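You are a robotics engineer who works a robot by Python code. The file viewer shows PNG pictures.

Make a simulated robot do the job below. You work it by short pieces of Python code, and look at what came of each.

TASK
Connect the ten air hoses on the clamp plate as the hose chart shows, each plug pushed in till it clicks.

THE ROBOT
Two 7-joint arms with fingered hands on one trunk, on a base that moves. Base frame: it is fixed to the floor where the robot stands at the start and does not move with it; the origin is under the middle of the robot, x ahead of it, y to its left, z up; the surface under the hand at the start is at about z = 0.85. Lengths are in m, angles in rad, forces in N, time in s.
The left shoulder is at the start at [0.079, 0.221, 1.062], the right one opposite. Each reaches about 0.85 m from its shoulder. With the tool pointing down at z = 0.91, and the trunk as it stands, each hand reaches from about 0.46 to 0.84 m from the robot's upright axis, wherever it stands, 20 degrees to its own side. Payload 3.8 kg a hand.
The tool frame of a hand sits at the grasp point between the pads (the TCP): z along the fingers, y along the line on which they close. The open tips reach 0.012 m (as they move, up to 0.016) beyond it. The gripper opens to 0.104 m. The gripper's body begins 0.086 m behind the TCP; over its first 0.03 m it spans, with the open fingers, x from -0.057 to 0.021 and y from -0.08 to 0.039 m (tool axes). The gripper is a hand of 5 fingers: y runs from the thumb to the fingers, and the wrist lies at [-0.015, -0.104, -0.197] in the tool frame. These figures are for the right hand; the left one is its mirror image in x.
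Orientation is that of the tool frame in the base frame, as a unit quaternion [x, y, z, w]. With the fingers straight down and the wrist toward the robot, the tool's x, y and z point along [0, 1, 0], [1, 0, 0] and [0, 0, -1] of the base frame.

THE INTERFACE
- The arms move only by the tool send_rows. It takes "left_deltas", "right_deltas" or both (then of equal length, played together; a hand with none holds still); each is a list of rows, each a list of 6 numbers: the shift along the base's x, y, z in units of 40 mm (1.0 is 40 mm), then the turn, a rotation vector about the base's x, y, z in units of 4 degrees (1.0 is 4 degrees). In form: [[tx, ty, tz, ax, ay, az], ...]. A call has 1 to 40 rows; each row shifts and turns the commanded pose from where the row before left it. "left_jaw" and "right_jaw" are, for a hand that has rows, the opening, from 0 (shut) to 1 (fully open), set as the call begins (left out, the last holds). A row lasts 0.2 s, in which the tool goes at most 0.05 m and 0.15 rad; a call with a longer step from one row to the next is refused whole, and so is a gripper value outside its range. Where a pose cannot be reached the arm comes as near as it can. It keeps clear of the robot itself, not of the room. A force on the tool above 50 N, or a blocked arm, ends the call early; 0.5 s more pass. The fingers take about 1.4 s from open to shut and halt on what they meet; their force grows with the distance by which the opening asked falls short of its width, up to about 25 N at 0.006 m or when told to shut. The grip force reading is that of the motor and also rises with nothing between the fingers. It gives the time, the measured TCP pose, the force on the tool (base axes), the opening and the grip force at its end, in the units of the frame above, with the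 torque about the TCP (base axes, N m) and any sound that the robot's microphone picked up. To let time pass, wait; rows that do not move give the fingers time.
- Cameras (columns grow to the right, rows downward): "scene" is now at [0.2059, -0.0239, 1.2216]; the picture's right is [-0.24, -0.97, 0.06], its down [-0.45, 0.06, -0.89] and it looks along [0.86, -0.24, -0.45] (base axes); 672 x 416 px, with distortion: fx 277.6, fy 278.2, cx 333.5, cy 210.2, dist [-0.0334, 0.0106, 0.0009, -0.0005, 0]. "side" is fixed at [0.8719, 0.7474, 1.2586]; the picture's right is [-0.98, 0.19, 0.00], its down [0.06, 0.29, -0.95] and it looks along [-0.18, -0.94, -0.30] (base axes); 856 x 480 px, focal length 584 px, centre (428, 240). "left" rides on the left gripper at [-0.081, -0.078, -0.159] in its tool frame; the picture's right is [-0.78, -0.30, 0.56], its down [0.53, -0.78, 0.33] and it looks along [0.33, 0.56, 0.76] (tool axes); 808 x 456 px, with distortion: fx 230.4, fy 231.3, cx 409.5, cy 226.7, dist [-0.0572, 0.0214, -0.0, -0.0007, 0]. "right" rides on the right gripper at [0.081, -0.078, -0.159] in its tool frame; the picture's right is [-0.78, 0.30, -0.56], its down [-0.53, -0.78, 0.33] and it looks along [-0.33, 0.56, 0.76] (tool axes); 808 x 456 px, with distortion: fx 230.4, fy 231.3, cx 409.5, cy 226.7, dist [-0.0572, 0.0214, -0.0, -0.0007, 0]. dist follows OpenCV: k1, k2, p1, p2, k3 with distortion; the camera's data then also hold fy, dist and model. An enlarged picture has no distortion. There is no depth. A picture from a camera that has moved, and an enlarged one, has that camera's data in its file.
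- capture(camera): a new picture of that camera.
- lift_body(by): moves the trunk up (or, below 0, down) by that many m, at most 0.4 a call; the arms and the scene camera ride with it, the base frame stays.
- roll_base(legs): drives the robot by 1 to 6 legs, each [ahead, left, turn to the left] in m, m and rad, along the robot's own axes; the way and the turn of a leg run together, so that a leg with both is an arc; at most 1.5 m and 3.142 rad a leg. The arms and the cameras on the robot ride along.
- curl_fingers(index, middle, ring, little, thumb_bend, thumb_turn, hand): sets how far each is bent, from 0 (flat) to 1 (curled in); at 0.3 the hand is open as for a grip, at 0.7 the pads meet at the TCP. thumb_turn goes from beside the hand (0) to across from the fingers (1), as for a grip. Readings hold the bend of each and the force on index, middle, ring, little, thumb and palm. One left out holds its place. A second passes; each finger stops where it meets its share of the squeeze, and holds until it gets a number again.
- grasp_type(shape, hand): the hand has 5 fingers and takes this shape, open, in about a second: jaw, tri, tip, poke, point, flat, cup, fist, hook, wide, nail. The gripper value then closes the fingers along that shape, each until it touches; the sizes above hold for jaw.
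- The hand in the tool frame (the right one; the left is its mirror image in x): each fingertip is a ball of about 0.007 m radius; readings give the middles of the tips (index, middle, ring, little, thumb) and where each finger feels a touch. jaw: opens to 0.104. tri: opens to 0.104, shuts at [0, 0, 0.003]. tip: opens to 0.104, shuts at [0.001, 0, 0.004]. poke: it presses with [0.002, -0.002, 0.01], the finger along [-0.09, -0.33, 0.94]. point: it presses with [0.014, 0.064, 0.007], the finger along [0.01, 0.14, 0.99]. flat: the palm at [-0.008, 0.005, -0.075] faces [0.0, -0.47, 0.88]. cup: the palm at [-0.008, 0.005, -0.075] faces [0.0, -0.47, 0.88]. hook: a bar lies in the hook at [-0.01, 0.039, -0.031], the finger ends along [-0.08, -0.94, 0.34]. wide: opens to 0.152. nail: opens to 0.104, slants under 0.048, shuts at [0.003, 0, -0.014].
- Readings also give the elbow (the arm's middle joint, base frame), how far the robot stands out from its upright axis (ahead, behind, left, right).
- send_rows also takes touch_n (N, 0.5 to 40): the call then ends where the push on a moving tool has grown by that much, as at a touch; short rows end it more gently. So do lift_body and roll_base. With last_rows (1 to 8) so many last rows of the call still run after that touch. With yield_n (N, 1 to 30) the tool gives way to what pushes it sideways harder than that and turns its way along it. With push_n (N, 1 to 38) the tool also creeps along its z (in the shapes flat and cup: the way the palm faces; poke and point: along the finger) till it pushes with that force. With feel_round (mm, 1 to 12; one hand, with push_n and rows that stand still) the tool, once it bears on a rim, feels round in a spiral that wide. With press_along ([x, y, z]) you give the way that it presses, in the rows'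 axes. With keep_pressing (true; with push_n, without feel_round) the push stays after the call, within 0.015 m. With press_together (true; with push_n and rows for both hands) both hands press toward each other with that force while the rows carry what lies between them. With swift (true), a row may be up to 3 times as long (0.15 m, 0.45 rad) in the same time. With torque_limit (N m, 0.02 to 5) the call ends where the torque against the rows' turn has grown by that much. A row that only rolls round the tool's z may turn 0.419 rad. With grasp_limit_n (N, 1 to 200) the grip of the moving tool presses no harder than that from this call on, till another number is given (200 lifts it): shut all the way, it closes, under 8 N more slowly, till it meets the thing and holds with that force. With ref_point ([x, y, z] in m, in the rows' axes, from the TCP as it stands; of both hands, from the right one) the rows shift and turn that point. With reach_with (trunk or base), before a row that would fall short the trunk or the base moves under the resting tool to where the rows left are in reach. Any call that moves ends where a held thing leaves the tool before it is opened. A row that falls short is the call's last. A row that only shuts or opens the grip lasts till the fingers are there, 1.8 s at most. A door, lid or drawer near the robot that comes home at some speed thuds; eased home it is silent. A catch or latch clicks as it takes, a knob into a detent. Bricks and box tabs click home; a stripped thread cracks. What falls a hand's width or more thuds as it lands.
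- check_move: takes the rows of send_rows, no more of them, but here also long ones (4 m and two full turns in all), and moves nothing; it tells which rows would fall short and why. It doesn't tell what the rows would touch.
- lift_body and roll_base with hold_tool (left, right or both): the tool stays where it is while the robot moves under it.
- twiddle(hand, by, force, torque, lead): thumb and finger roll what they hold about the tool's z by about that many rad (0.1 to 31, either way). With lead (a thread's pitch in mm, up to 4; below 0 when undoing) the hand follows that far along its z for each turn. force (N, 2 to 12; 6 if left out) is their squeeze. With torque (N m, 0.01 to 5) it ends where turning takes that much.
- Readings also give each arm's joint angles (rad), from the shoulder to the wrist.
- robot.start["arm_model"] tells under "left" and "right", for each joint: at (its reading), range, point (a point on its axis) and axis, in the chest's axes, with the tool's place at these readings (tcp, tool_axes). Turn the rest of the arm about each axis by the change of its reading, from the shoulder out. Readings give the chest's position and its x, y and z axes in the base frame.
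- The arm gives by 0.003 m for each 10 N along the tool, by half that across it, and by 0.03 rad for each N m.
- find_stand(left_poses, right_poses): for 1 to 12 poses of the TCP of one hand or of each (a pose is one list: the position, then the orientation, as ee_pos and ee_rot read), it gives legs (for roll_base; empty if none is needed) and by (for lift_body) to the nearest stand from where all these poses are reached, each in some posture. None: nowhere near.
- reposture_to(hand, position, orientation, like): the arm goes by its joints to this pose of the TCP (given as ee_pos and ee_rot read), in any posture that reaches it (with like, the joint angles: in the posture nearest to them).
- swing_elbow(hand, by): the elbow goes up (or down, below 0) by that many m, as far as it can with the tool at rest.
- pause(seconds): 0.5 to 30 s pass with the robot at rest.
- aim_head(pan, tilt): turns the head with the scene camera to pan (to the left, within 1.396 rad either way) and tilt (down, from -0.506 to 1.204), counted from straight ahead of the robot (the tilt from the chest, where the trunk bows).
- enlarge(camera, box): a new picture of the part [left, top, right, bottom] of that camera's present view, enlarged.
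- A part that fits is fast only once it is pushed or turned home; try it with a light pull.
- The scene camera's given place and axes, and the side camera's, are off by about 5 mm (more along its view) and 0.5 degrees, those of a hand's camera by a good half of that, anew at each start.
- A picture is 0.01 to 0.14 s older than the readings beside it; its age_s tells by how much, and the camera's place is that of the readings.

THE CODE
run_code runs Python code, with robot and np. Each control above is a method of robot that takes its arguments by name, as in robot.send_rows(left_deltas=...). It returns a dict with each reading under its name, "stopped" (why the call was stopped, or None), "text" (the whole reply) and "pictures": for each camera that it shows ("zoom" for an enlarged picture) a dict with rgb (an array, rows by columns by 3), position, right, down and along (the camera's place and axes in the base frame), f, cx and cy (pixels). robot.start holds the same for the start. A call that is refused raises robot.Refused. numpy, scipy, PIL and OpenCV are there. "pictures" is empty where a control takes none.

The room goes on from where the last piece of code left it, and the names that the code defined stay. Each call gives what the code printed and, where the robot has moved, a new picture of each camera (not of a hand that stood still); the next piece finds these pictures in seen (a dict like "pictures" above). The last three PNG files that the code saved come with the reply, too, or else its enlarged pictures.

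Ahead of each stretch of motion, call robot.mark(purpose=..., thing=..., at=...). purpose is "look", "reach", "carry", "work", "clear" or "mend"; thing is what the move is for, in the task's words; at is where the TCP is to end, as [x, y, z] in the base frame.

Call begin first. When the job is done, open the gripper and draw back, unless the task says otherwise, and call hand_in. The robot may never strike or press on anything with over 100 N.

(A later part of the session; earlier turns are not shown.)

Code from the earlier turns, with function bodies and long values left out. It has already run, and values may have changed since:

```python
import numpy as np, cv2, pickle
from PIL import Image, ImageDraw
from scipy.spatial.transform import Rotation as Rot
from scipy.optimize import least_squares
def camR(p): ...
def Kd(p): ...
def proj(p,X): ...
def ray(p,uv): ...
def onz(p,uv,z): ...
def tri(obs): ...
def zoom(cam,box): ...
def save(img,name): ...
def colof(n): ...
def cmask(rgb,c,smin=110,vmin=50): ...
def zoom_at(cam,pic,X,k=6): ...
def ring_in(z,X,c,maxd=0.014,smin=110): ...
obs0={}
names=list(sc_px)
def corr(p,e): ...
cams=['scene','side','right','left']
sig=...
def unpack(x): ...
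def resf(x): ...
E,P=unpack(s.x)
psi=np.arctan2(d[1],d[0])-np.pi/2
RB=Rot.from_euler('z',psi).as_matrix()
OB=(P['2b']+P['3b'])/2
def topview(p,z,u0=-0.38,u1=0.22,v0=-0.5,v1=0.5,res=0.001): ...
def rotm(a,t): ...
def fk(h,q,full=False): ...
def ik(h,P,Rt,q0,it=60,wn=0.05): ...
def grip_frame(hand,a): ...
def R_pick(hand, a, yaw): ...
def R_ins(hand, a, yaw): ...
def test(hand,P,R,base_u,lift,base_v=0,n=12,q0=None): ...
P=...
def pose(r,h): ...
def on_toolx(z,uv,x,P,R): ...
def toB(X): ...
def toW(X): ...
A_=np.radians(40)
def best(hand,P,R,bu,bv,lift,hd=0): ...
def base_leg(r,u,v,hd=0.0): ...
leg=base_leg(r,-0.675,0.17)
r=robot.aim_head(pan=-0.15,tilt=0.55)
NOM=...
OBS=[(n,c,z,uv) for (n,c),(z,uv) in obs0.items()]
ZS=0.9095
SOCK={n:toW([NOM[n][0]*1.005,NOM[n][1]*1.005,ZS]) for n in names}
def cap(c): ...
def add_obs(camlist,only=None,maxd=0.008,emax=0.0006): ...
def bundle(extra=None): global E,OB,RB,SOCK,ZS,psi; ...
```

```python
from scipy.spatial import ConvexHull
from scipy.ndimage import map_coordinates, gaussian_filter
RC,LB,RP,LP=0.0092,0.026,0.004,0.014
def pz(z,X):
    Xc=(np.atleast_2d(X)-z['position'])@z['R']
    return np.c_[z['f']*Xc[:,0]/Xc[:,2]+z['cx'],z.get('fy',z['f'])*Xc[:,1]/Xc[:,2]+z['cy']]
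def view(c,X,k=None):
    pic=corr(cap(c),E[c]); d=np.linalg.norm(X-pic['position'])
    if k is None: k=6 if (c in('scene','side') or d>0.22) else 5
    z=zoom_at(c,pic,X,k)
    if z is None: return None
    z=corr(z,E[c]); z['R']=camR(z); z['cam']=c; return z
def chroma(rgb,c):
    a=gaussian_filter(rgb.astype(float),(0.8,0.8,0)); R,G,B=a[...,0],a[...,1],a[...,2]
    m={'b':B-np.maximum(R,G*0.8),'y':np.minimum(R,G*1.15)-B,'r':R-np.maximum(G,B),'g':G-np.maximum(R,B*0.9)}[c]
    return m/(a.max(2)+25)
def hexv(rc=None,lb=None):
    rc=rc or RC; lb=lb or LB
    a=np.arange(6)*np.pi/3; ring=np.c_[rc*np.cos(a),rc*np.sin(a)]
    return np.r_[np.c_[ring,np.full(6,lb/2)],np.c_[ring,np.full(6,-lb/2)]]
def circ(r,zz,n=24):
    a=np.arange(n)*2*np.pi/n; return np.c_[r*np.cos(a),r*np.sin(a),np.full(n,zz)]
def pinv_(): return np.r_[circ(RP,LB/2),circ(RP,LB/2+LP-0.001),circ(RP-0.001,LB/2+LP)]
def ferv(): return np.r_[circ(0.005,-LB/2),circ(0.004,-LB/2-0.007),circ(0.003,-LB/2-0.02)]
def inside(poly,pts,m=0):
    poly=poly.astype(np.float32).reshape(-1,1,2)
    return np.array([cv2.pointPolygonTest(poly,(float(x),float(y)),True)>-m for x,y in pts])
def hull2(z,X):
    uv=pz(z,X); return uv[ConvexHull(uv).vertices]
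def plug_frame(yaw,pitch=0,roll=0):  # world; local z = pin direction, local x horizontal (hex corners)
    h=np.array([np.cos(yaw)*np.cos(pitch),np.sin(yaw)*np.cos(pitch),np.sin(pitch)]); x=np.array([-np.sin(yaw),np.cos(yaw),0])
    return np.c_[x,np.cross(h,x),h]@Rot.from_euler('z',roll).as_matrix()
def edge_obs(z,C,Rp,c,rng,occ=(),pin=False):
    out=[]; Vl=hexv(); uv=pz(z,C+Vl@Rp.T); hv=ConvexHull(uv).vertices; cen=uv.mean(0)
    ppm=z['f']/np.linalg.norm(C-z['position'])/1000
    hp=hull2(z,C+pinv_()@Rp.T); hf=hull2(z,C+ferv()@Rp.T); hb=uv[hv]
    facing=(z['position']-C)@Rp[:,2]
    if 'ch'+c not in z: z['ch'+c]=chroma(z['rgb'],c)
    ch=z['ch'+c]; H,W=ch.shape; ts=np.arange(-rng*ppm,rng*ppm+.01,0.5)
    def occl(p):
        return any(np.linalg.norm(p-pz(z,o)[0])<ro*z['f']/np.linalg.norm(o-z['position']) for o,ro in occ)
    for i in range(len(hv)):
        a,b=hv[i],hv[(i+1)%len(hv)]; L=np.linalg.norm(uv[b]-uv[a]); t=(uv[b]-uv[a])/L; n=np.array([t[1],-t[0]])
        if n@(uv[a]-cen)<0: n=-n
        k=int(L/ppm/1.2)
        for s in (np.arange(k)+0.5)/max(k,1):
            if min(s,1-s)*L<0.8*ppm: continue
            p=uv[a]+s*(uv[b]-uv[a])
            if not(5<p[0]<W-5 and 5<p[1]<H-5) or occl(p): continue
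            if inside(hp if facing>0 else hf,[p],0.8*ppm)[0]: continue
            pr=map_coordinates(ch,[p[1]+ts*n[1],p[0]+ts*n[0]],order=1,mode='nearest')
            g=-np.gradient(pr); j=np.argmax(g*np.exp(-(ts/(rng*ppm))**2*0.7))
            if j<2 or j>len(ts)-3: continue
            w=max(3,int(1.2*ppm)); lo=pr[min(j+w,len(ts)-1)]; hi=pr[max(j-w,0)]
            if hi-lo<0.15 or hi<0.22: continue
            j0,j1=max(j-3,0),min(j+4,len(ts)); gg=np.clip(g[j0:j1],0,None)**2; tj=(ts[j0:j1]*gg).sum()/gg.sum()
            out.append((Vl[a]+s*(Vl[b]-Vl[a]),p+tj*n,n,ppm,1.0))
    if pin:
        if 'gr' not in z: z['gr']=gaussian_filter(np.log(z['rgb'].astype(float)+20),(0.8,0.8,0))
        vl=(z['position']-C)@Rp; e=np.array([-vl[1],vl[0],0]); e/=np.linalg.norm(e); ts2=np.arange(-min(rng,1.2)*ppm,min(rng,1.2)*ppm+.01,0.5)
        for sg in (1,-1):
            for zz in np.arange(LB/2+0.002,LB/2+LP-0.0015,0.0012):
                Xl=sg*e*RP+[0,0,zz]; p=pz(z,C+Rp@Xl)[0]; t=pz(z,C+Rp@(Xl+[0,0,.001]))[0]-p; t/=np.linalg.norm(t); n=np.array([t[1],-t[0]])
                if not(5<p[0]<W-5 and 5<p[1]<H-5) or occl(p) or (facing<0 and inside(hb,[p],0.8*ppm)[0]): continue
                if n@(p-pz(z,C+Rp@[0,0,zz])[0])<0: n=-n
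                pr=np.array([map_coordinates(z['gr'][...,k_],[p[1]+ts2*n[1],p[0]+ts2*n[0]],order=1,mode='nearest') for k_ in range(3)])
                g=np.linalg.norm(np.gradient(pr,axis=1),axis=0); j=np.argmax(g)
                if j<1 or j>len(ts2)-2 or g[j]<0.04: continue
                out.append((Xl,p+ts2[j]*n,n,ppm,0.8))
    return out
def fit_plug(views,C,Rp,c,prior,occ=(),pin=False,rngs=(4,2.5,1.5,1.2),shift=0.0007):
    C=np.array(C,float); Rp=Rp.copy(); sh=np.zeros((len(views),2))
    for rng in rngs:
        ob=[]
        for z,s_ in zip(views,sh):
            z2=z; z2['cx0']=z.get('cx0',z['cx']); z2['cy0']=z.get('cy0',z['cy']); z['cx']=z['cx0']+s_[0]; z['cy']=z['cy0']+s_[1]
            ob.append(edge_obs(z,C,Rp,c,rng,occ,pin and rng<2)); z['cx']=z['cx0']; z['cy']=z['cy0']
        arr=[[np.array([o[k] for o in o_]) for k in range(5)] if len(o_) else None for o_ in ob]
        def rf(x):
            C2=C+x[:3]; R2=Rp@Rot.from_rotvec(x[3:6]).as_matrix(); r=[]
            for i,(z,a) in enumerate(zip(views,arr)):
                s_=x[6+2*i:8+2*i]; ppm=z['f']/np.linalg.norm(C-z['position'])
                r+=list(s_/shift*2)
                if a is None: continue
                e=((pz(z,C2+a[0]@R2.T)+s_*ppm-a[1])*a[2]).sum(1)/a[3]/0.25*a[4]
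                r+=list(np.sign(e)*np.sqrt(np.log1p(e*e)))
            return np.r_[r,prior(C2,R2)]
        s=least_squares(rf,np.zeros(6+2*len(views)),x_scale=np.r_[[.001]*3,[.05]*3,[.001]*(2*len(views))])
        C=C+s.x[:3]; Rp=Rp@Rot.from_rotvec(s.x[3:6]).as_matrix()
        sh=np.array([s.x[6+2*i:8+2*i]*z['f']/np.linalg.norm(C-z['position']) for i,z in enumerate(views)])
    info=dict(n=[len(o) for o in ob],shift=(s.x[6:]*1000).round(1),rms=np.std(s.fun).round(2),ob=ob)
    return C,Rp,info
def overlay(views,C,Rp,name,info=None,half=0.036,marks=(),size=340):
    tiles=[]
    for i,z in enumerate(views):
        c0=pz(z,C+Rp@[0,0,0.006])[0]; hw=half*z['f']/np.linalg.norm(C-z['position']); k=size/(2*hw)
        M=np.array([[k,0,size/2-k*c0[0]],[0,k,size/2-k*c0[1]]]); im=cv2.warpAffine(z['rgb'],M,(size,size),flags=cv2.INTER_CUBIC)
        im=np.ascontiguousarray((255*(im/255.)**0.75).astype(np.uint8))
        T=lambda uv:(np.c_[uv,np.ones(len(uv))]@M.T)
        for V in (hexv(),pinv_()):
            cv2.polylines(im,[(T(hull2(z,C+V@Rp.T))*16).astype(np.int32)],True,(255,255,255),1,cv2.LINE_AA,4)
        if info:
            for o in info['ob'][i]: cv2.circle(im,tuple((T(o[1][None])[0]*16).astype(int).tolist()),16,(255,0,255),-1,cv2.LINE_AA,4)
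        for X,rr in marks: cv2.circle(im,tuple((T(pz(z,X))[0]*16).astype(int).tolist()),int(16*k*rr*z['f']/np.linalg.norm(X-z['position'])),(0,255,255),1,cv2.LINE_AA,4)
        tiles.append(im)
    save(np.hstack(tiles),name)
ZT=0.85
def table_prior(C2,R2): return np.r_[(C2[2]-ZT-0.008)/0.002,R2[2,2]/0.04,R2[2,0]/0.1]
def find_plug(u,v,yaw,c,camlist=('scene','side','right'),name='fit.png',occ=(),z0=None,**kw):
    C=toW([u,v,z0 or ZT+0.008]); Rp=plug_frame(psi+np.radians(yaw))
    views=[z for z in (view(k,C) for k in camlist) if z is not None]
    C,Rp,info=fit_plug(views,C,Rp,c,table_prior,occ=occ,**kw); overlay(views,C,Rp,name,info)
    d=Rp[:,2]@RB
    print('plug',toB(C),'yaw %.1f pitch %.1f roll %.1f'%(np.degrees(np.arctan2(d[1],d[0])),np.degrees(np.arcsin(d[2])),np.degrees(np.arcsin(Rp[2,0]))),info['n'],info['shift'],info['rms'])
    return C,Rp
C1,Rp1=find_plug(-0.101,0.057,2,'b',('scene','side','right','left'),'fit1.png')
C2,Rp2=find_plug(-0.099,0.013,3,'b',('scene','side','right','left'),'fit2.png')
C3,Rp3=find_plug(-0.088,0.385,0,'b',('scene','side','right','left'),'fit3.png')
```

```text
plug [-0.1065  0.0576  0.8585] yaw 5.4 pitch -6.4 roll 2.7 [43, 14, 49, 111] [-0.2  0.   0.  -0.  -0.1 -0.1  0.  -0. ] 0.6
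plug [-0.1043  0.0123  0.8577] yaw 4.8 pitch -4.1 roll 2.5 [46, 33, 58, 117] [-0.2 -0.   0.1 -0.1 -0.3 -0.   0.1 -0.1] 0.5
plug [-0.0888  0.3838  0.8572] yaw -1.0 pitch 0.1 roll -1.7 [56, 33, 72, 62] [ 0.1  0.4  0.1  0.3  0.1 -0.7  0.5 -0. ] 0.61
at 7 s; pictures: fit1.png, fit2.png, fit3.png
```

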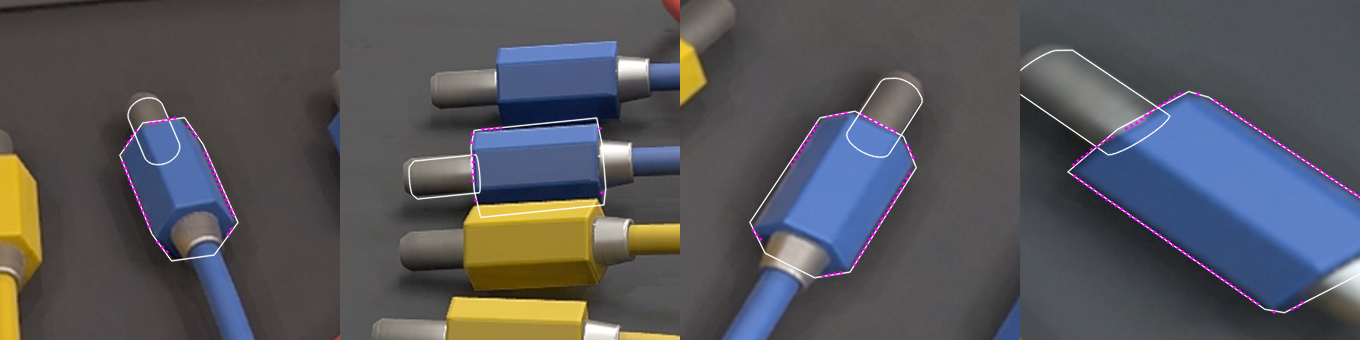

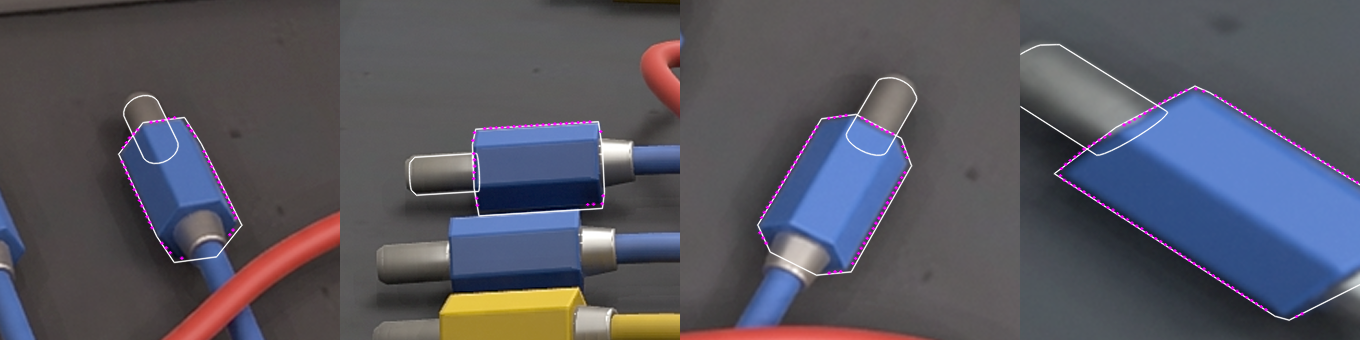

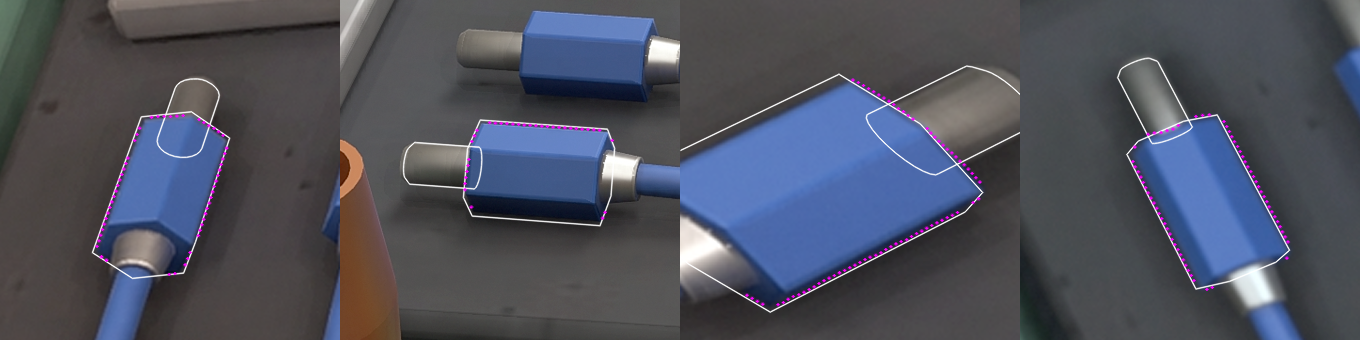

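```python
def chroma(rgb,c):
    a=gaussian_filter(rgb.astype(float),(0.7,0.7,0)); R,G,B=a[...,0],a[...,1],a[...,2]
    m={'b':B-np.maximum(R,G*0.8),'y':np.minimum(R,G*1.15)-B,'r':R-np.maximum(G,B),'g':G-np.maximum(R,B*0.9)}[c]
    return m/(gaussian_filter(a.max(2),4)*0.6+55)
C=toW([-0.0888,0.3838,0.8575]); vs=[view(k,C) for k in ('scene','side','right','left')]
Cy_=toW([-0.097,0.285,0.8575]); vy=[view(k,Cy_) for k in ('scene','side','right','left')]
LP=0.015
for RC in (0.0082,0.0084,0.0086,0.0088):
  for LB in (0.025,0.026):
    Ca,Ra,ia=fit_plug(vs,C,plug_frame(psi),'b',table_prior,pin=True)
    Cb,Rb,ib=fit_plug(vy,Cy_,plug_frame(psi),'y',table_prior,pin=True)
    print(RC,LB,toB(Ca),ia['rms'],toB(Cb),ib['rms'])
RC,LB=0.0085,0.026
Ca,Ra,ia=fit_plug(vs,C,plug_frame(psi),'b',table_prior,pin=True); overlay(vs,Ca,Ra,'fit1.png',ia); print(ia['shift'])
Cb,Rb,ib=fit_plug(vy,Cy_,plug_frame(psi),'y',table_prior,pin=True); overlay(vy,Cb,Rb,'fit2.png',ib); print(ib['shift'])
```

```text
0.0082 0.025 [-0.0883  0.3835  0.8575] 0.69 [-0.0987  0.2847  0.8577] 0.61
0.0082 0.026 [-0.0888  0.3835  0.8576] 0.68 [-0.0992  0.2848  0.8577] 0.6
0.0084 0.025 [-0.0884  0.3833  0.8576] 0.58 [-0.0987  0.2848  0.8575] 0.47
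0.0084 0.026 [-0.089   0.3833  0.8577] 0.57 [-0.0992  0.2848  0.8575] 0.44
0.0086 0.025 [-0.0883  0.3835  0.8572] 0.53 [-0.0987  0.2849  0.8573] 0.43
0.0086 0.026 [-0.0888  0.3835  0.8572] 0.49 [-0.0991  0.2849  0.8573] 0.37
0.0088 0.025 [-0.0882  0.3836  0.8567] 0.54 [-0.0986  0.285   0.8568] 0.54
0.0088 0.026 [-0.0886  0.3836  0.8567] 0.47 [-0.0989  0.285   0.8567] 0.45
[-0.2  0.3  0.   0.3  0.4 -0.3  0.1  0.1]
[-0.3  0.2 -0.   0.1  0.2 -0.1 -0.   0.1]
at 7 s; pictures: fit1.png, fit2.png
```

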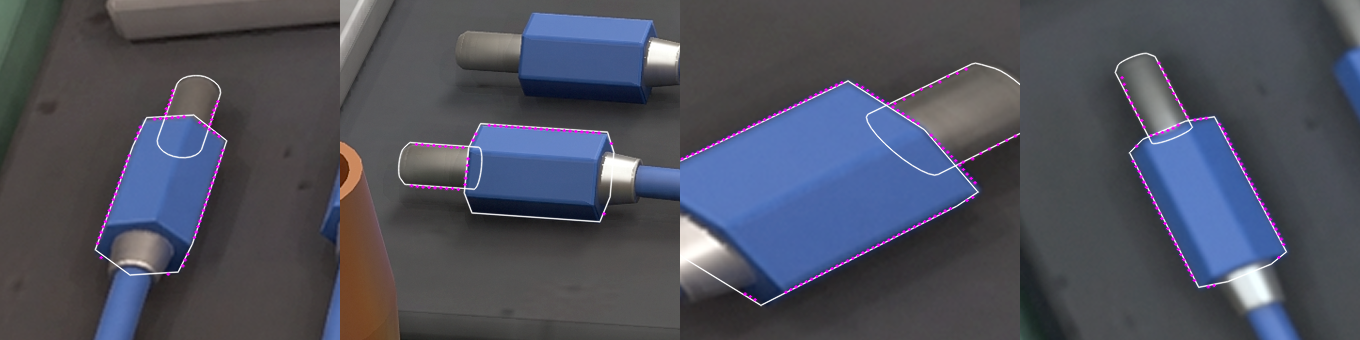

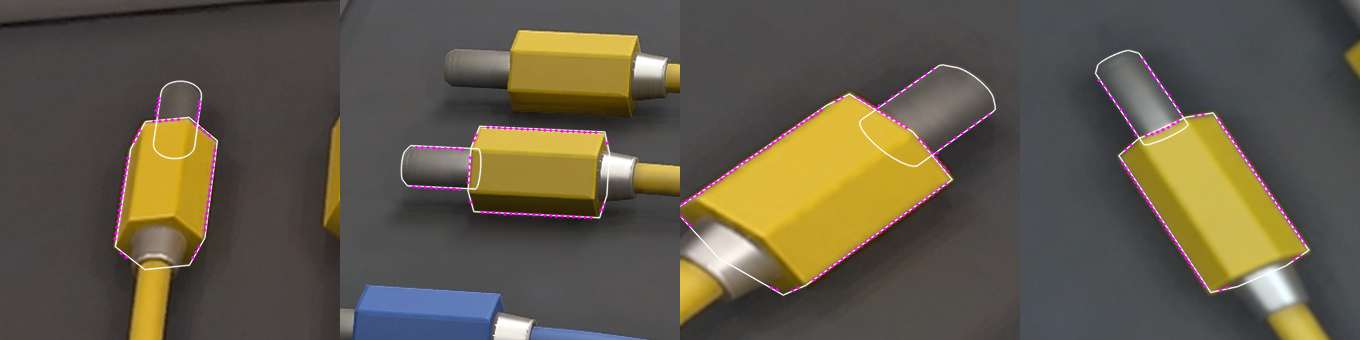

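```python
from scipy.interpolate import CubicSpline, PchipInterpolator
from scipy.spatial.transform import Slerp
RC,LB,LP=0.0086,0.026,0.015
LAST=r
H='right'
def cur(): return pose(LAST,H)
def to_rows(P0,R0,Ps,Rs):
    rows=[]
    for P_,R_ in zip(Ps,Rs):
        rows.append([float(x) for x in np.r_[(P_-P0)/0.04,Rot.from_matrix(R_@R0.T).as_rotvec()/np.radians(4)]]); P0,R0=P_,R_
    return rows
def plan(wps,vmax=0.04,wmax=0.135,ease=(True,True),start=None):
    """wps: list of (P,R or None) in world; smooth path through them"""
    P0,R0=start or cur(); Ps=[P0]+[np.array(w[0],float) for w in wps]; Rs=[R0]+[w[1] for w in wps]
    seg=np.array([np.linalg.norm(Ps[i+1]-Ps[i]) for i in range(len(Ps)-1)]); s=np.r_[0,np.cumsum(np.sqrt(seg+1e-6))]; s/=s[-1]
    idx=[i for i,R_ in enumerate(Rs) if R_ is not None]
    sl=Slerp(s[idx],Rot.from_matrix(np.array([Rs[i] for i in idx])))
    t=np.linspace(0,1,800); Pd=PchipInterpolator(s,np.array([p@RB for p in Ps]))(t)@RB.T; Rd=sl(t)
    dp=np.linalg.norm(np.diff(Pd,axis=0),axis=1)/vmax; dr=(Rd[1:]*Rd[:-1].inv()).magnitude()/wmax
    c=np.r_[0,np.cumsum((dp**4+dr**4)**0.25+1e-9)]; T=c[-1]
    a=[0.45,0.8] if ease[0] else []; b=[0.7,0.35] if ease[1] else []
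    n=max(0,int(np.ceil(T-sum(a)-sum(b)))); w=np.array(a+[1.]*n+b)
    if T<1.2: w=np.array([1,0.7]) if T>0.3 else np.array([1.])
    tt=np.interp(np.cumsum(w)/w.sum()*T,c,t)
    Pq=np.array([np.interp(tt,t,Pd[:,k]) for k in range(3)]).T; Rq=sl(np.clip(tt,0,1)).as_matrix()
    return to_rows(P0,R0,Pq,Rq),Pq,Rq
def brief(r):
    P_,R_=pose(r,H); snd=[l for l in r['text'].split('\n') if 'sound' in l.lower() or 'click' in l.lower()]
    print('t',r['t'],'stop:',r['stopped'],'| tcpB',toB(P_),'F',(np.array(r[H+'_wrist_force'])@RB).round(1),'gap',r[H+'_finger_gap'],'grip',r[H+'_grip_force'],'ff',r[H+'_finger forces'],'q',r[H+'_joint angles'],snd)
def send(rows,**kw):
    global LAST
    if 'jaw' in kw: kw[H+'_jaw']=kw.pop('jaw')
    for i in range(0,len(rows),40):
        LAST=robot.send_rows(**{H+'_deltas':rows[i:i+40]},**kw)
        if LAST['stopped']: break
    brief(LAST); return LAST
def check(rows):
    c=robot.check_move(**{H+'_deltas':rows}); print(len(rows),'rows:',c['text']); return c
def tips(r=None):
    r=r or LAST; P_,R_=pose(r,H); T=np.array(r[H+'_fingertips']); return P_+T[[0,4]]@R_.T
G0=np.array([0.0005,0,0.004])
def pick_pose(C,Rp,a=None,back=0.002,dz=0.0):
    d=Rp[:,2]; yaw=np.arctan2(d[1],d[0]); R_=R_pick(H,a or A_,yaw); h=np.array([np.cos(yaw),np.sin(yaw),0])
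    return C-back*h+[0,0,dz]-R_@G0,R_,h
C1,Rp1=find_plug(-0.1065,0.0576,4,'b',('scene','side','right','left'),'fit1.png',pin=True)
Pg,Rg,hh=pick_pose(C1,Rp1)
rows,Pq,Rq=plan([(Pg+[0,0,0.14]-0.04*hh,None),(Pg+[0,0,0.035]-0.005*hh,Rg)],vmax=0.045)
c=check(rows); print(c.keys()); print(toB(Pq))
```

```text
plug [-0.1064  0.0574  0.8582] yaw 6.4 pitch -3.8 roll -1.7 [48, 47, 71, 126] [-0.2  0.  -0.1  0.  -0.1  0.   0.1 -0.1] 0.32
17 rows: every row is in reach
right fingertips at the last pose, as now bent (base frame): [[0.755, -0.075, 0.894], [0.714, -0.131, 0.933], [0.717, -0.134, 0.951], [0.719, -0.136, 0.964], [0.735, -0.191, 0.895]]
dict_keys(['stopped', 'text', 'every row is in reach', 'right fingertips at the last pose, as now bent (base frame)', 'pictures'])
[[-0.2604 -0.0778  1.2562]
 [-0.2497 -0.062   1.2332]
 [-0.2366 -0.0428  1.2046]
 [-0.2239 -0.0244  1.1765]
 [-0.2114 -0.007   1.1487]
 [-0.1995  0.009   1.1214]
 [-0.188   0.0232  1.0946]
 [-0.177   0.0351  1.0685]
 [-0.1668  0.0443  1.0432]
 [-0.1574  0.0503  1.0187]
 [-0.1488  0.0527  0.9954]
 [-0.1408  0.0539  0.9732]
 [-0.1335  0.0549  0.9522]
 [-0.1269  0.0556  0.9325]
 [-0.1211  0.0561  0.914 ]
 [-0.1176  0.0563  0.9019]
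 [-0.1161  0.0563  0.8961]]
at 7 s; pictures: scene, side, fit1.png
```

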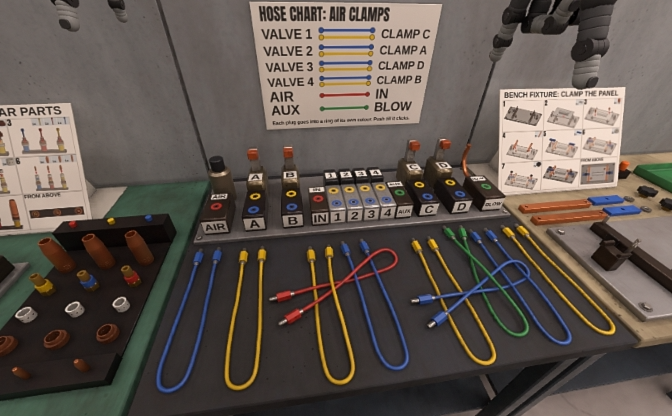

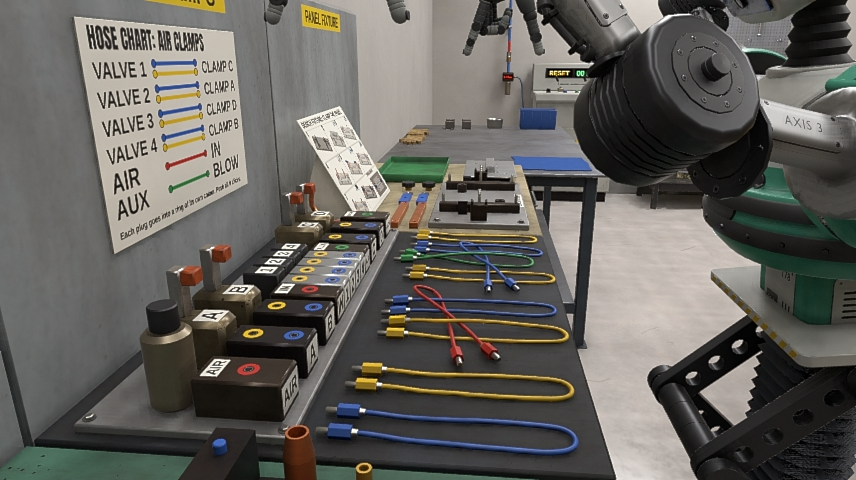

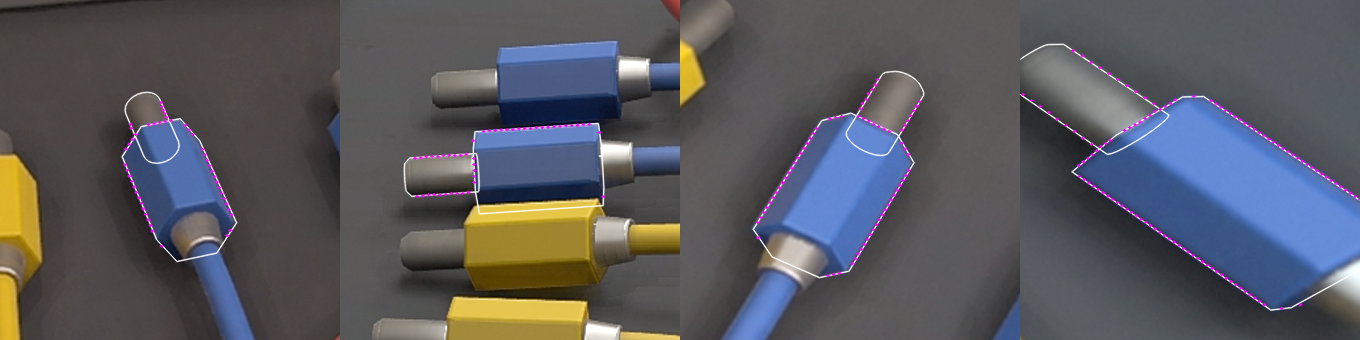

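```python
robot.mark(purpose='reach',thing='blue hose plug for VALVE 1',at=Pg.tolist())
r=send(rows,jaw=0.29)
print(r['right_fingertips'],r['right_elbow'],r['chest position']); print(toB(tips()))
Pc,Rc=cur(); print(toB(Pc)-toB(Pq[-1]),Rot.from_matrix(Rc@Rg.T).as_rotvec())
T=tips()
vs=[view(k,(T.mean(0)+C1)/2,k=kk) for k,kk in (('scene',6),('side',6),('right',4))]
overlay(vs,C1,Rp1,'fit1.png',marks=[(T[0],0.007),(T[1],0.007)],half=0.06,size=440)
z=zoom('side',[360,130,660,380])
```

```text
t 11.4 stop: None | tcpB [-0.1149  0.0582  0.8957] F [-0.6 -0.3 -0.3] gap 0.0305 grip 0.1 ff [0.0, 0.0, 0.1, 0.0, 0.1, 0.0] q [-1.175, 2.25, 0.794, 1.897, -0.658, -0.063, 1.159] []
[[0.0003, 0.0218, 0.0042], [-0.009, -0.0037, -0.0472], [-0.0249, -0.0071, -0.0551], [-0.0368, -0.0084, -0.0618], [0.0008, -0.0234, 0.0029]] [0.3541, -0.3563, 1.2133] [0.2418, 0.1277, 1.1797]
[[-0.1142  0.0802  0.8928]
 [-0.1106  0.0351  0.8932]]
[ 0.0012  0.0019 -0.0004] [ 0.0024 -0.0001 -0.0034]
at 11 s; pictures: scene, right, side, fit1.png
```

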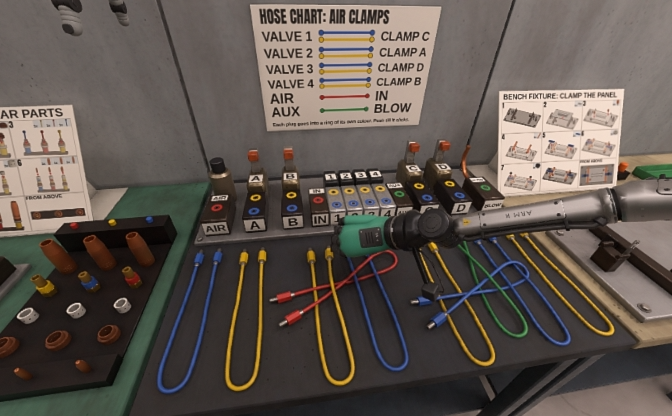

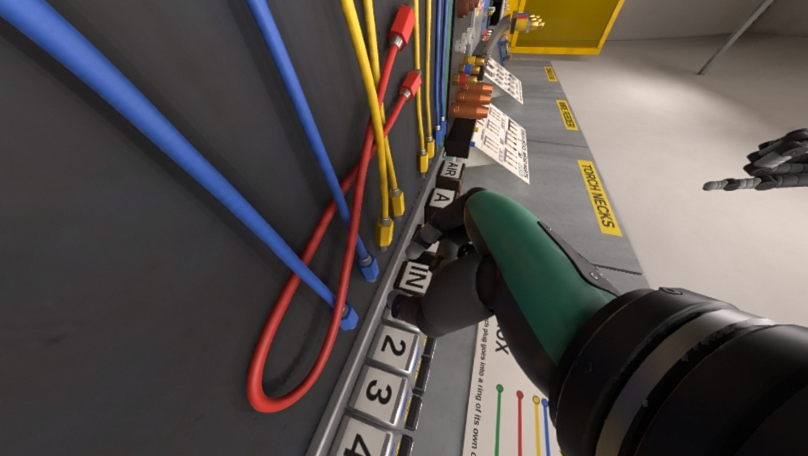

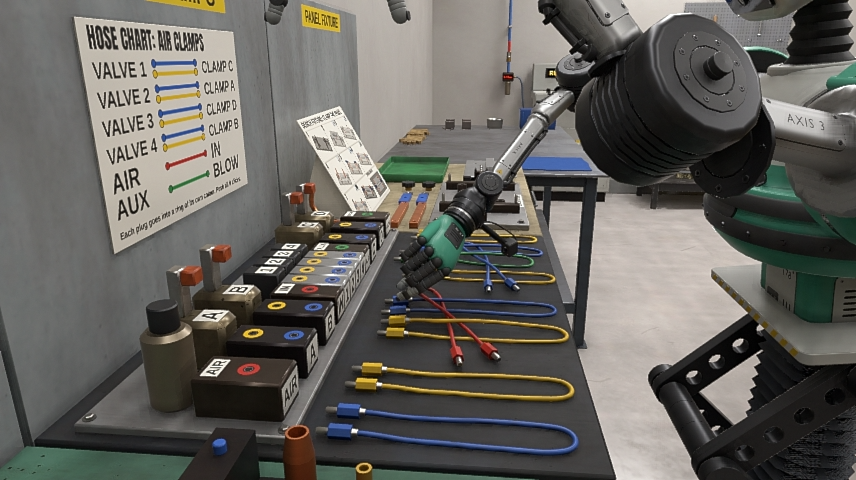

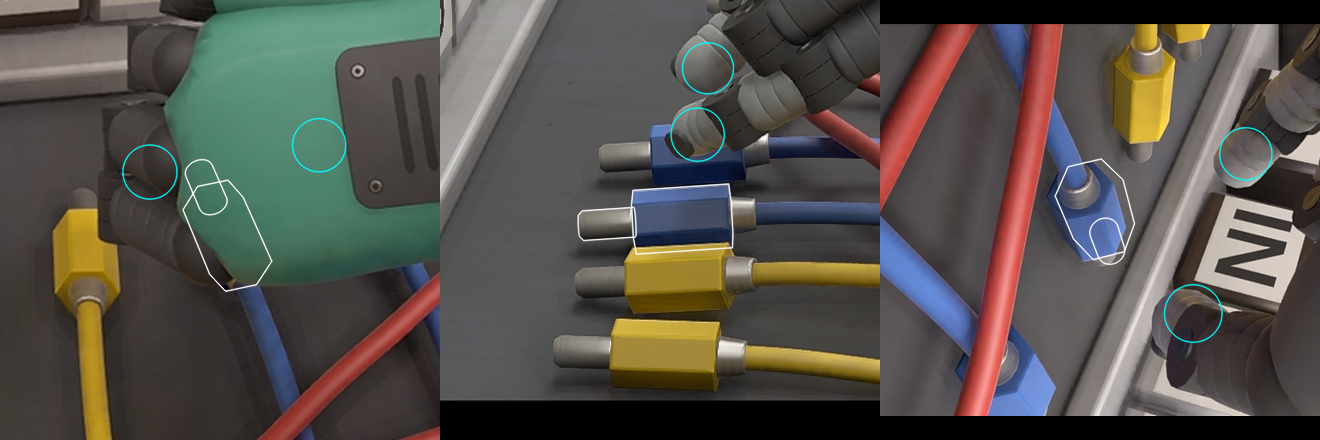

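```python
LM={n:np.array([*NOM[n],0.]) for n in names}
def bundle(extra=None):
    global E,SOCK,OB,RB,psi,ZS
    def un(x):
        E_={c:x[6*i:6*i+6] for i,c in enumerate(cams)}; Rb=Rot.from_euler('z',x[27]).as_matrix()
        return E_,{n:x[24:27]+Rb@LM[n] for n in LM}
    pre=[(n,c,z['position'],camR(z),z['f'],z.get('fy',z['f']),z['cx'],z['cy'],uv) for n,c,z,uv in OBS]
    def rf(x):
        E_,P_=un(x); r=[]; Re={c:Rot.from_rotvec(E_[c][3:]).as_matrix() for c in cams}
        for n,c,p,R,f,fy,cx,cy,uv in pre:
            Xc=((P_[n]-p)@R-E_[c][:3])@Re[c]; w=1/np.hypot(1,0.0003*f/Xc[2])
            r+=[w*(f*Xc[0]/Xc[2]+cx-uv[0]),w*(fy*Xc[1]/Xc[2]+cy-uv[1])]
        for c in cams: r+=list(E_[c]/sig[c])
        if extra: r+=list(extra(E_))
        return np.array(r)
    x0=np.r_[np.concatenate([E[c] for c in cams]),OB[:2],ZS,psi]
    s=least_squares(rf,x0,x_scale=0.001,loss='soft_l1')
    E,SOCK=un(s.x); psi=s.x[27]; RB=Rot.from_euler('z',psi).as_matrix(); OB=np.r_[s.x[24:26],0]; ZS=s.x[26]
    cov=np.linalg.inv(s.jac.T@s.jac)
    print('rms',np.std(s.fun),'OB',OB,'ZS',ZS,'psi',np.degrees(psi),'sd',np.sqrt(np.diag(cov))[24:])
    for c in cams: print(c,E[c])
    return s
def add_plug_lm(nm,C,Rp,c,cam='right'):
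    z=view(cam,C); raw={k:v for k,v in corr_inv(z,cam).items() if k not in('rgb','R')}
    ax=(C-z['position']); ax/=np.linalg.norm(ax)
    C2,R2,info=fit_plug([z],C,Rp,c,lambda a,b:np.r_[(a-C)@ax/0.0003,Rot.from_matrix(b@Rp.T).as_rotvec()/0.01],shift=1e-5)
    print(nm,(C2-C)@RB,info['n'],info['rms']); 
    LM[nm]=toB(C)-[0,0,ZS]; OBS.append((nm,cam,raw,pz(z,C2)[0])); return z,C2,R2,info
def corr_inv(z,cam):
    e=E[cam]; R2=camR(z); R=R2@Rot.from_rotvec(e[3:]).as_matrix().T; q={k:v for k,v in z.items() if not k.startswith(('ch','gr'))}
    q['position']=z['position']-R@e[:3]; q['right'],q['down'],q['along']=R.T; return q
LMS=[('pB2l',C1,Rp1,'b'),('pY1l',Cb,Rb,'y')]
Cx,Rx=find_plug(-0.112,0.137,0,'y',('scene','side','left'),'fit2.png',pin=True); LMS.append(('pY2l',Cx,Rx,'y'))
Cx,Rx=find_plug(-0.109,0.096,-5,'y',('scene','side','left'),'fit2.png',pin=True); LMS.append(('pY2r',Cx,Rx,'y'))
Cx,Rx=find_plug(-0.211,0.197,95,'r',('scene','side','left'),'fit2.png',pin=True); LMS.append(('pR1',Cx,Rx,'r'))
Cx,Rx=find_plug(-0.255,0.182,115,'r',('scene','side','left'),'fit2.png',pin=True); LMS.append(('pR2',Cx,Rx,'r'))
tl=[]
for nm,C_,R_,c_ in LMS:
    z,C2,R2,info=add_plug_lm(nm,C_,R_,c_); overlay([z],C2,R2,'tmp.png',info,size=220); tl.append(np.array(Image.open('tmp.png')))
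save(np.hstack(tl),'tmp.png')
CB1=toB(C1)-[0,0,ZS]
s=bundle()
print(s.fun[2*len(OBS)-12:2*len(OBS)])
```

```text
plug [-0.1139  0.1365  0.8573] yaw 1.2 pitch -0.3 roll -2.6 [53, 67, 110] [-0.2  0.1  0.  -0.1  0.1 -0. ] 0.38
plug [-0.1117  0.0961  0.8591] yaw -5.3 pitch -8.3 roll -0.9 [39, 66, 115] [-0.2  0.   0.  -0.   0.1 -0. ] 0.36
plug [-0.2108  0.1965  0.8587] yaw 100.9 pitch 1.0 roll 2.5 [74, 44, 86] [-0.2 -0.1 -0.1  0.1  0.2  0.1] 0.68
plug [-0.2558  0.1806  0.8587] yaw 118.4 pitch 1.7 roll -15.7 [77, 62, 116] [-0.3 -0.1  0.1 -0.   0.2 -0. ] 0.39
pB2l [-0.     -0.0013 -0.002 ] [36] 0.24
pY1l [-0.0007  0.0001 -0.0013] [29] 0.25
pY2l [-0.     -0.0006 -0.0017] [32] 0.23
pY2r [ 0.0001 -0.0009 -0.0018] [39] 0.31
pR1 [-0.0002  0.0001 -0.0001] [27] 0.88
pR2 [-0.0013 -0.0003 -0.0016] [71] 0.6
rms 0.5818255062481036 OB [ 0.8391 -0.2204  0.    ] ZS 0.9117891149147413 psi -16.287569142503557 sd [0.0006 0.0005 0.0012 0.0011]
scene [ 0.0026  0.0018 -0.0042 -0.0079 -0.0005  0.0065]
side [ 0.0017 -0.0019  0.0058 -0.0026 -0.0012 -0.0008]
right [-0.0008 -0.0015  0.0018 -0.0036 -0.      0.0065]
left [-0.0011 -0.003  -0.0048 -0.0095  0.0038 -0.001 ]
[ 0.8617 -0.3909 -0.1399  0.8216  0.1963 -0.1869  0.3111 -0.3846 -4.4185 -1.5314 -0.2155  1.224 ]
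at 11 s; pictures: fit2.png, tmp.png
```

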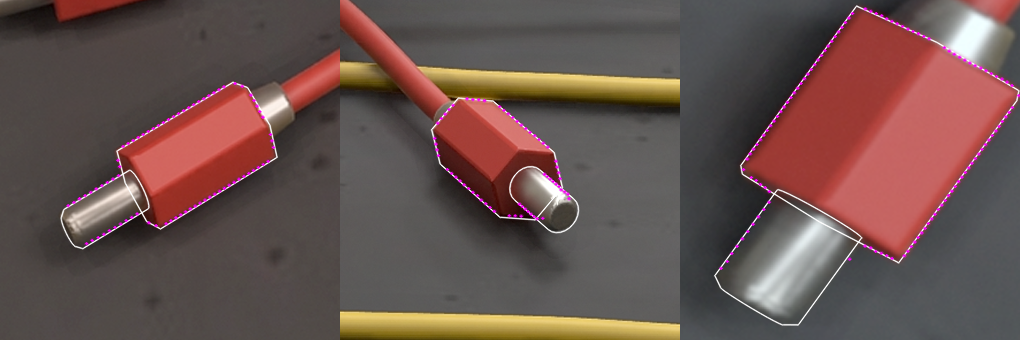

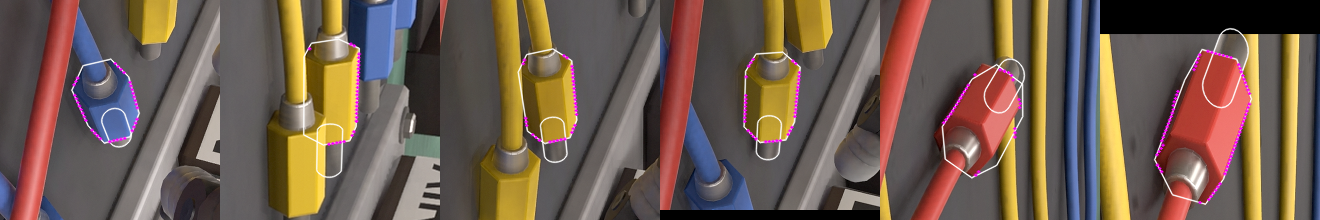

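```python
OBS=[o for o in OBS if o[0]!='pR1']; s=bundle()
C1=toW(CB1+[0,0,ZS]); ZT=ZS-0.062; print(toB(C1),ZT)
def pinch_local(r=None):
    T=np.array((r or LAST)[H+'_fingertips']); return (T[0]+T[4])/2
G0=pinch_local(); print(G0)
Pg,Rg,hh=pick_pose(C1,Rp1,dz=-0.001)
rows,Pq,Rq=plan([(Pg+[0,0,0.012],Rg),(Pg,Rg)],vmax=0.006,ease=(False,True))
r=send(rows,touch_n=2.5)
print(toB(tips()),toB(cur()[0])-toB(Pg))
T=tips()
vs=[view(k,C1,k=kk) for k,kk in (('side',6),('right',5))]
overlay(vs,C1,Rp1,'fit1.png',marks=[(T[0],0.007),(T[1],0.007)],half=0.04,size=440)
z=zoom('side',[440,200,580,320])
```

```text
rms 0.511465481637211 OB [ 0.8391 -0.2204  0.    ] ZS 0.9117322633017413 psi -16.293964950753736 sd [0.0006 0.0005 0.0012 0.0011]
scene [ 0.0026  0.0016 -0.0041 -0.0081 -0.0004  0.0065]
side [ 0.0016 -0.0019  0.0059 -0.0026 -0.0011 -0.0008]
right [-0.0008 -0.0013  0.002  -0.0034 -0.0001  0.0067]
left [-0.001  -0.0031 -0.0047 -0.0095  0.0039 -0.001 ]
[-0.1064  0.0574  0.8579] 0.8497322633017412
[ 0.0006 -0.0008  0.0035]
t 13.4 stop: None | tcpB [-0.1124  0.0574  0.8611] F [-0.1  0.2  0. ] gap 0.0305 grip 0.1 ff [0.1, 0.1, 0.1, 0.1, 0.7, 0.0] q [-1.18, 2.356, 0.672, 1.826, -1.288, -0.187, 1.824] []
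[[-0.1119  0.0794  0.8582]
 [-0.108   0.0344  0.8586]] [-0.0016 -0.0003  0.0015]
at 13 s; pictures: scene, right, side, fit1.png
```

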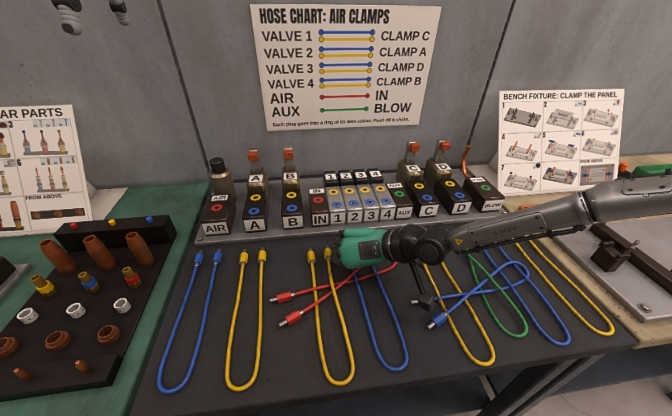

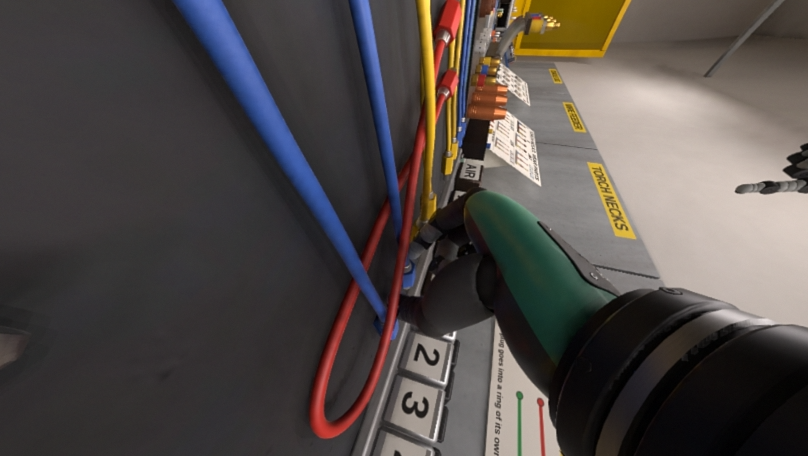

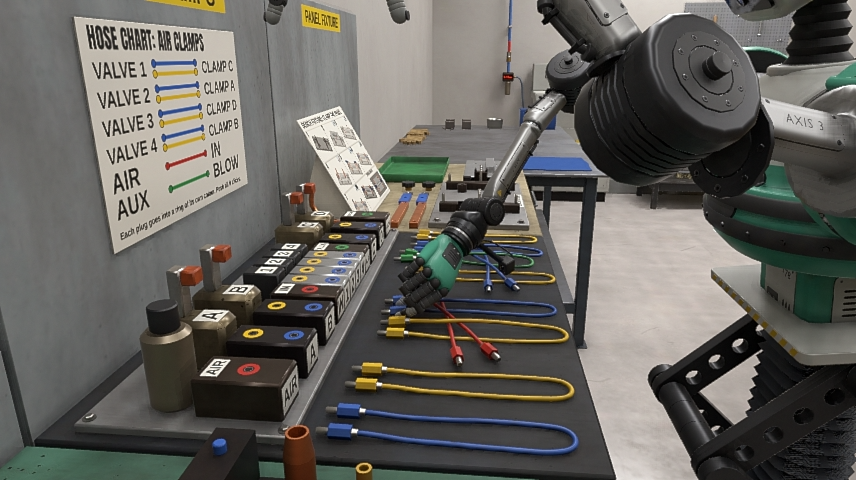

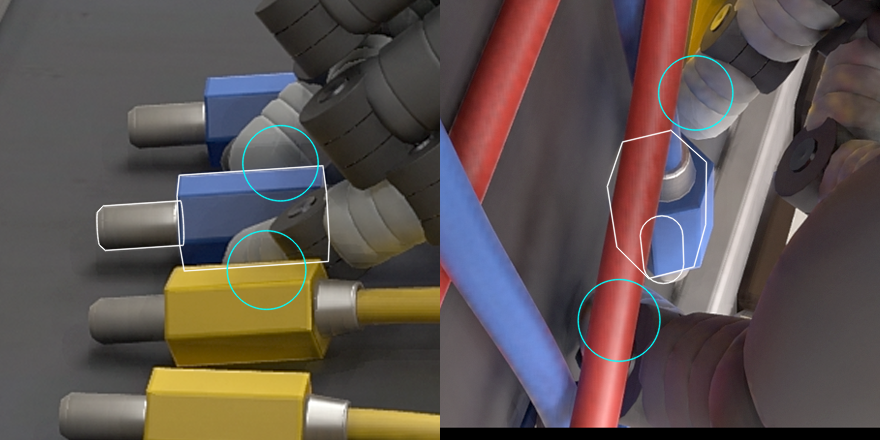

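```python
r=send([[0]*6],jaw=0.0)
print(r['text'])
T=tips(); print(toB(T))
vs=[view(k,C1,k=kk) for k,kk in (('side',6),('right',5))]
overlay(vs,C1,Rp1,'fit1.png',marks=[(T[0],0.007),(T[1],0.007)],half=0.04,size=440)
```

```text
t 14.7 stop: None | tcpB [-0.1122  0.0573  0.8608] F [1.  0.3 0.3] gap 0.015 grip 25.8 ff [14.4, 0.0, 0.0, 0.0, 14.8, 0.0] q [-1.18, 2.356, 0.672, 1.826, -1.29, -0.187, 1.827] []
t: 14.7
left_ee_pos: [0.8459, 0.1693, 1.2953]
left_ee_rot: [0.796, 0.605, -0.001, -0.002]
left_wrist_force: [-0.9, 0.2, -0.2]
left_mean force: [-0.08, -0.34, 0.03]
left_ft_torque: [0.02, 0.0, 0.02]
left_finger_gap: 0.104
left_grip_force: 0.1
left_shape: tip
left_bend: [0.3, 0.93, 0.95, 0.96, 0.3, 0.97]
left_finger forces: [0.1, 0.0, 0.0, 0.0, 0.0, 0.1]
left_fingertips: [[-0.0005, 0.0583, 0.0027], [0.0087, -0.0029, -0.0468], [0.0245, -0.0065, -0.0553], [0.0357, -0.0076, -0.0603], [0.0002, -0.06, 0.0022]]
left_joint angles: [1.777, 0.428, -0.604, 1.283, 0.82, -2.005, 0.431]
left_elbow: [0.6272, 0.3613, 1.2277]
right_ee_pos: [0.7475, -0.134, 0.8608]
right_ee_rot: [0.076, 0.903, -0.035, 0.421]
right_wrist_force: [1.0, 0.0, 0.3]
right_mean force: [-0.02, -0.04, 0.12]
right_ft_torque: [0.01, -0.02, 0.0]
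right_finger_gap: 0.015
right_grip_force: 25.8
right_shape: tip
right_bend: [0.64, 0.94, 0.96, 0.98, 0.65, 1.0]
right_finger forces: [14.4, 0.0, 0.0, 0.0, 14.8, 0.0]
right_fingertips: [[-0.0003, 0.014, 0.0043], [-0.0098, -0.0041, -0.0487], [-0.0251, -0.0074, -0.0569], [-0.0363, -0.008, -0.0645], [-0.0001, -0.0127, 0.0013]]
right_touch: [[0.0004, 0.0105, 0.0029], -, -, -, [0.0001, -0.007, 0.0033]]
right_joint angles: [-1.18, 2.356, 0.672, 1.826, -1.29, -0.187, 1.827]
right_elbow: [0.3791, -0.3392, 1.2124]
right joints allow a turn about the tool's z of: [0.698, 0.0]
trunk travel left (down, up): [-0.25, 0.207]
robot x, y, heading: [0.2417, 0.1314, -0.272]
stands out: [0.641, 0.32, 0.404, 0.495]
chest position: [0.2422, 0.1276, 1.1797]
chest axes: [[0.9572, -0.2675, -0.1109], [0.2692, 0.9631, 0.0], [0.1068, -0.0299, 0.9938]]
head pan, tilt: [-0.15, 0.55]
[[-0.1103  0.0716  0.8583]
 [-0.1096  0.0448  0.86  ]]
at 15 s; pictures: scene, right, side, fit1.png
```

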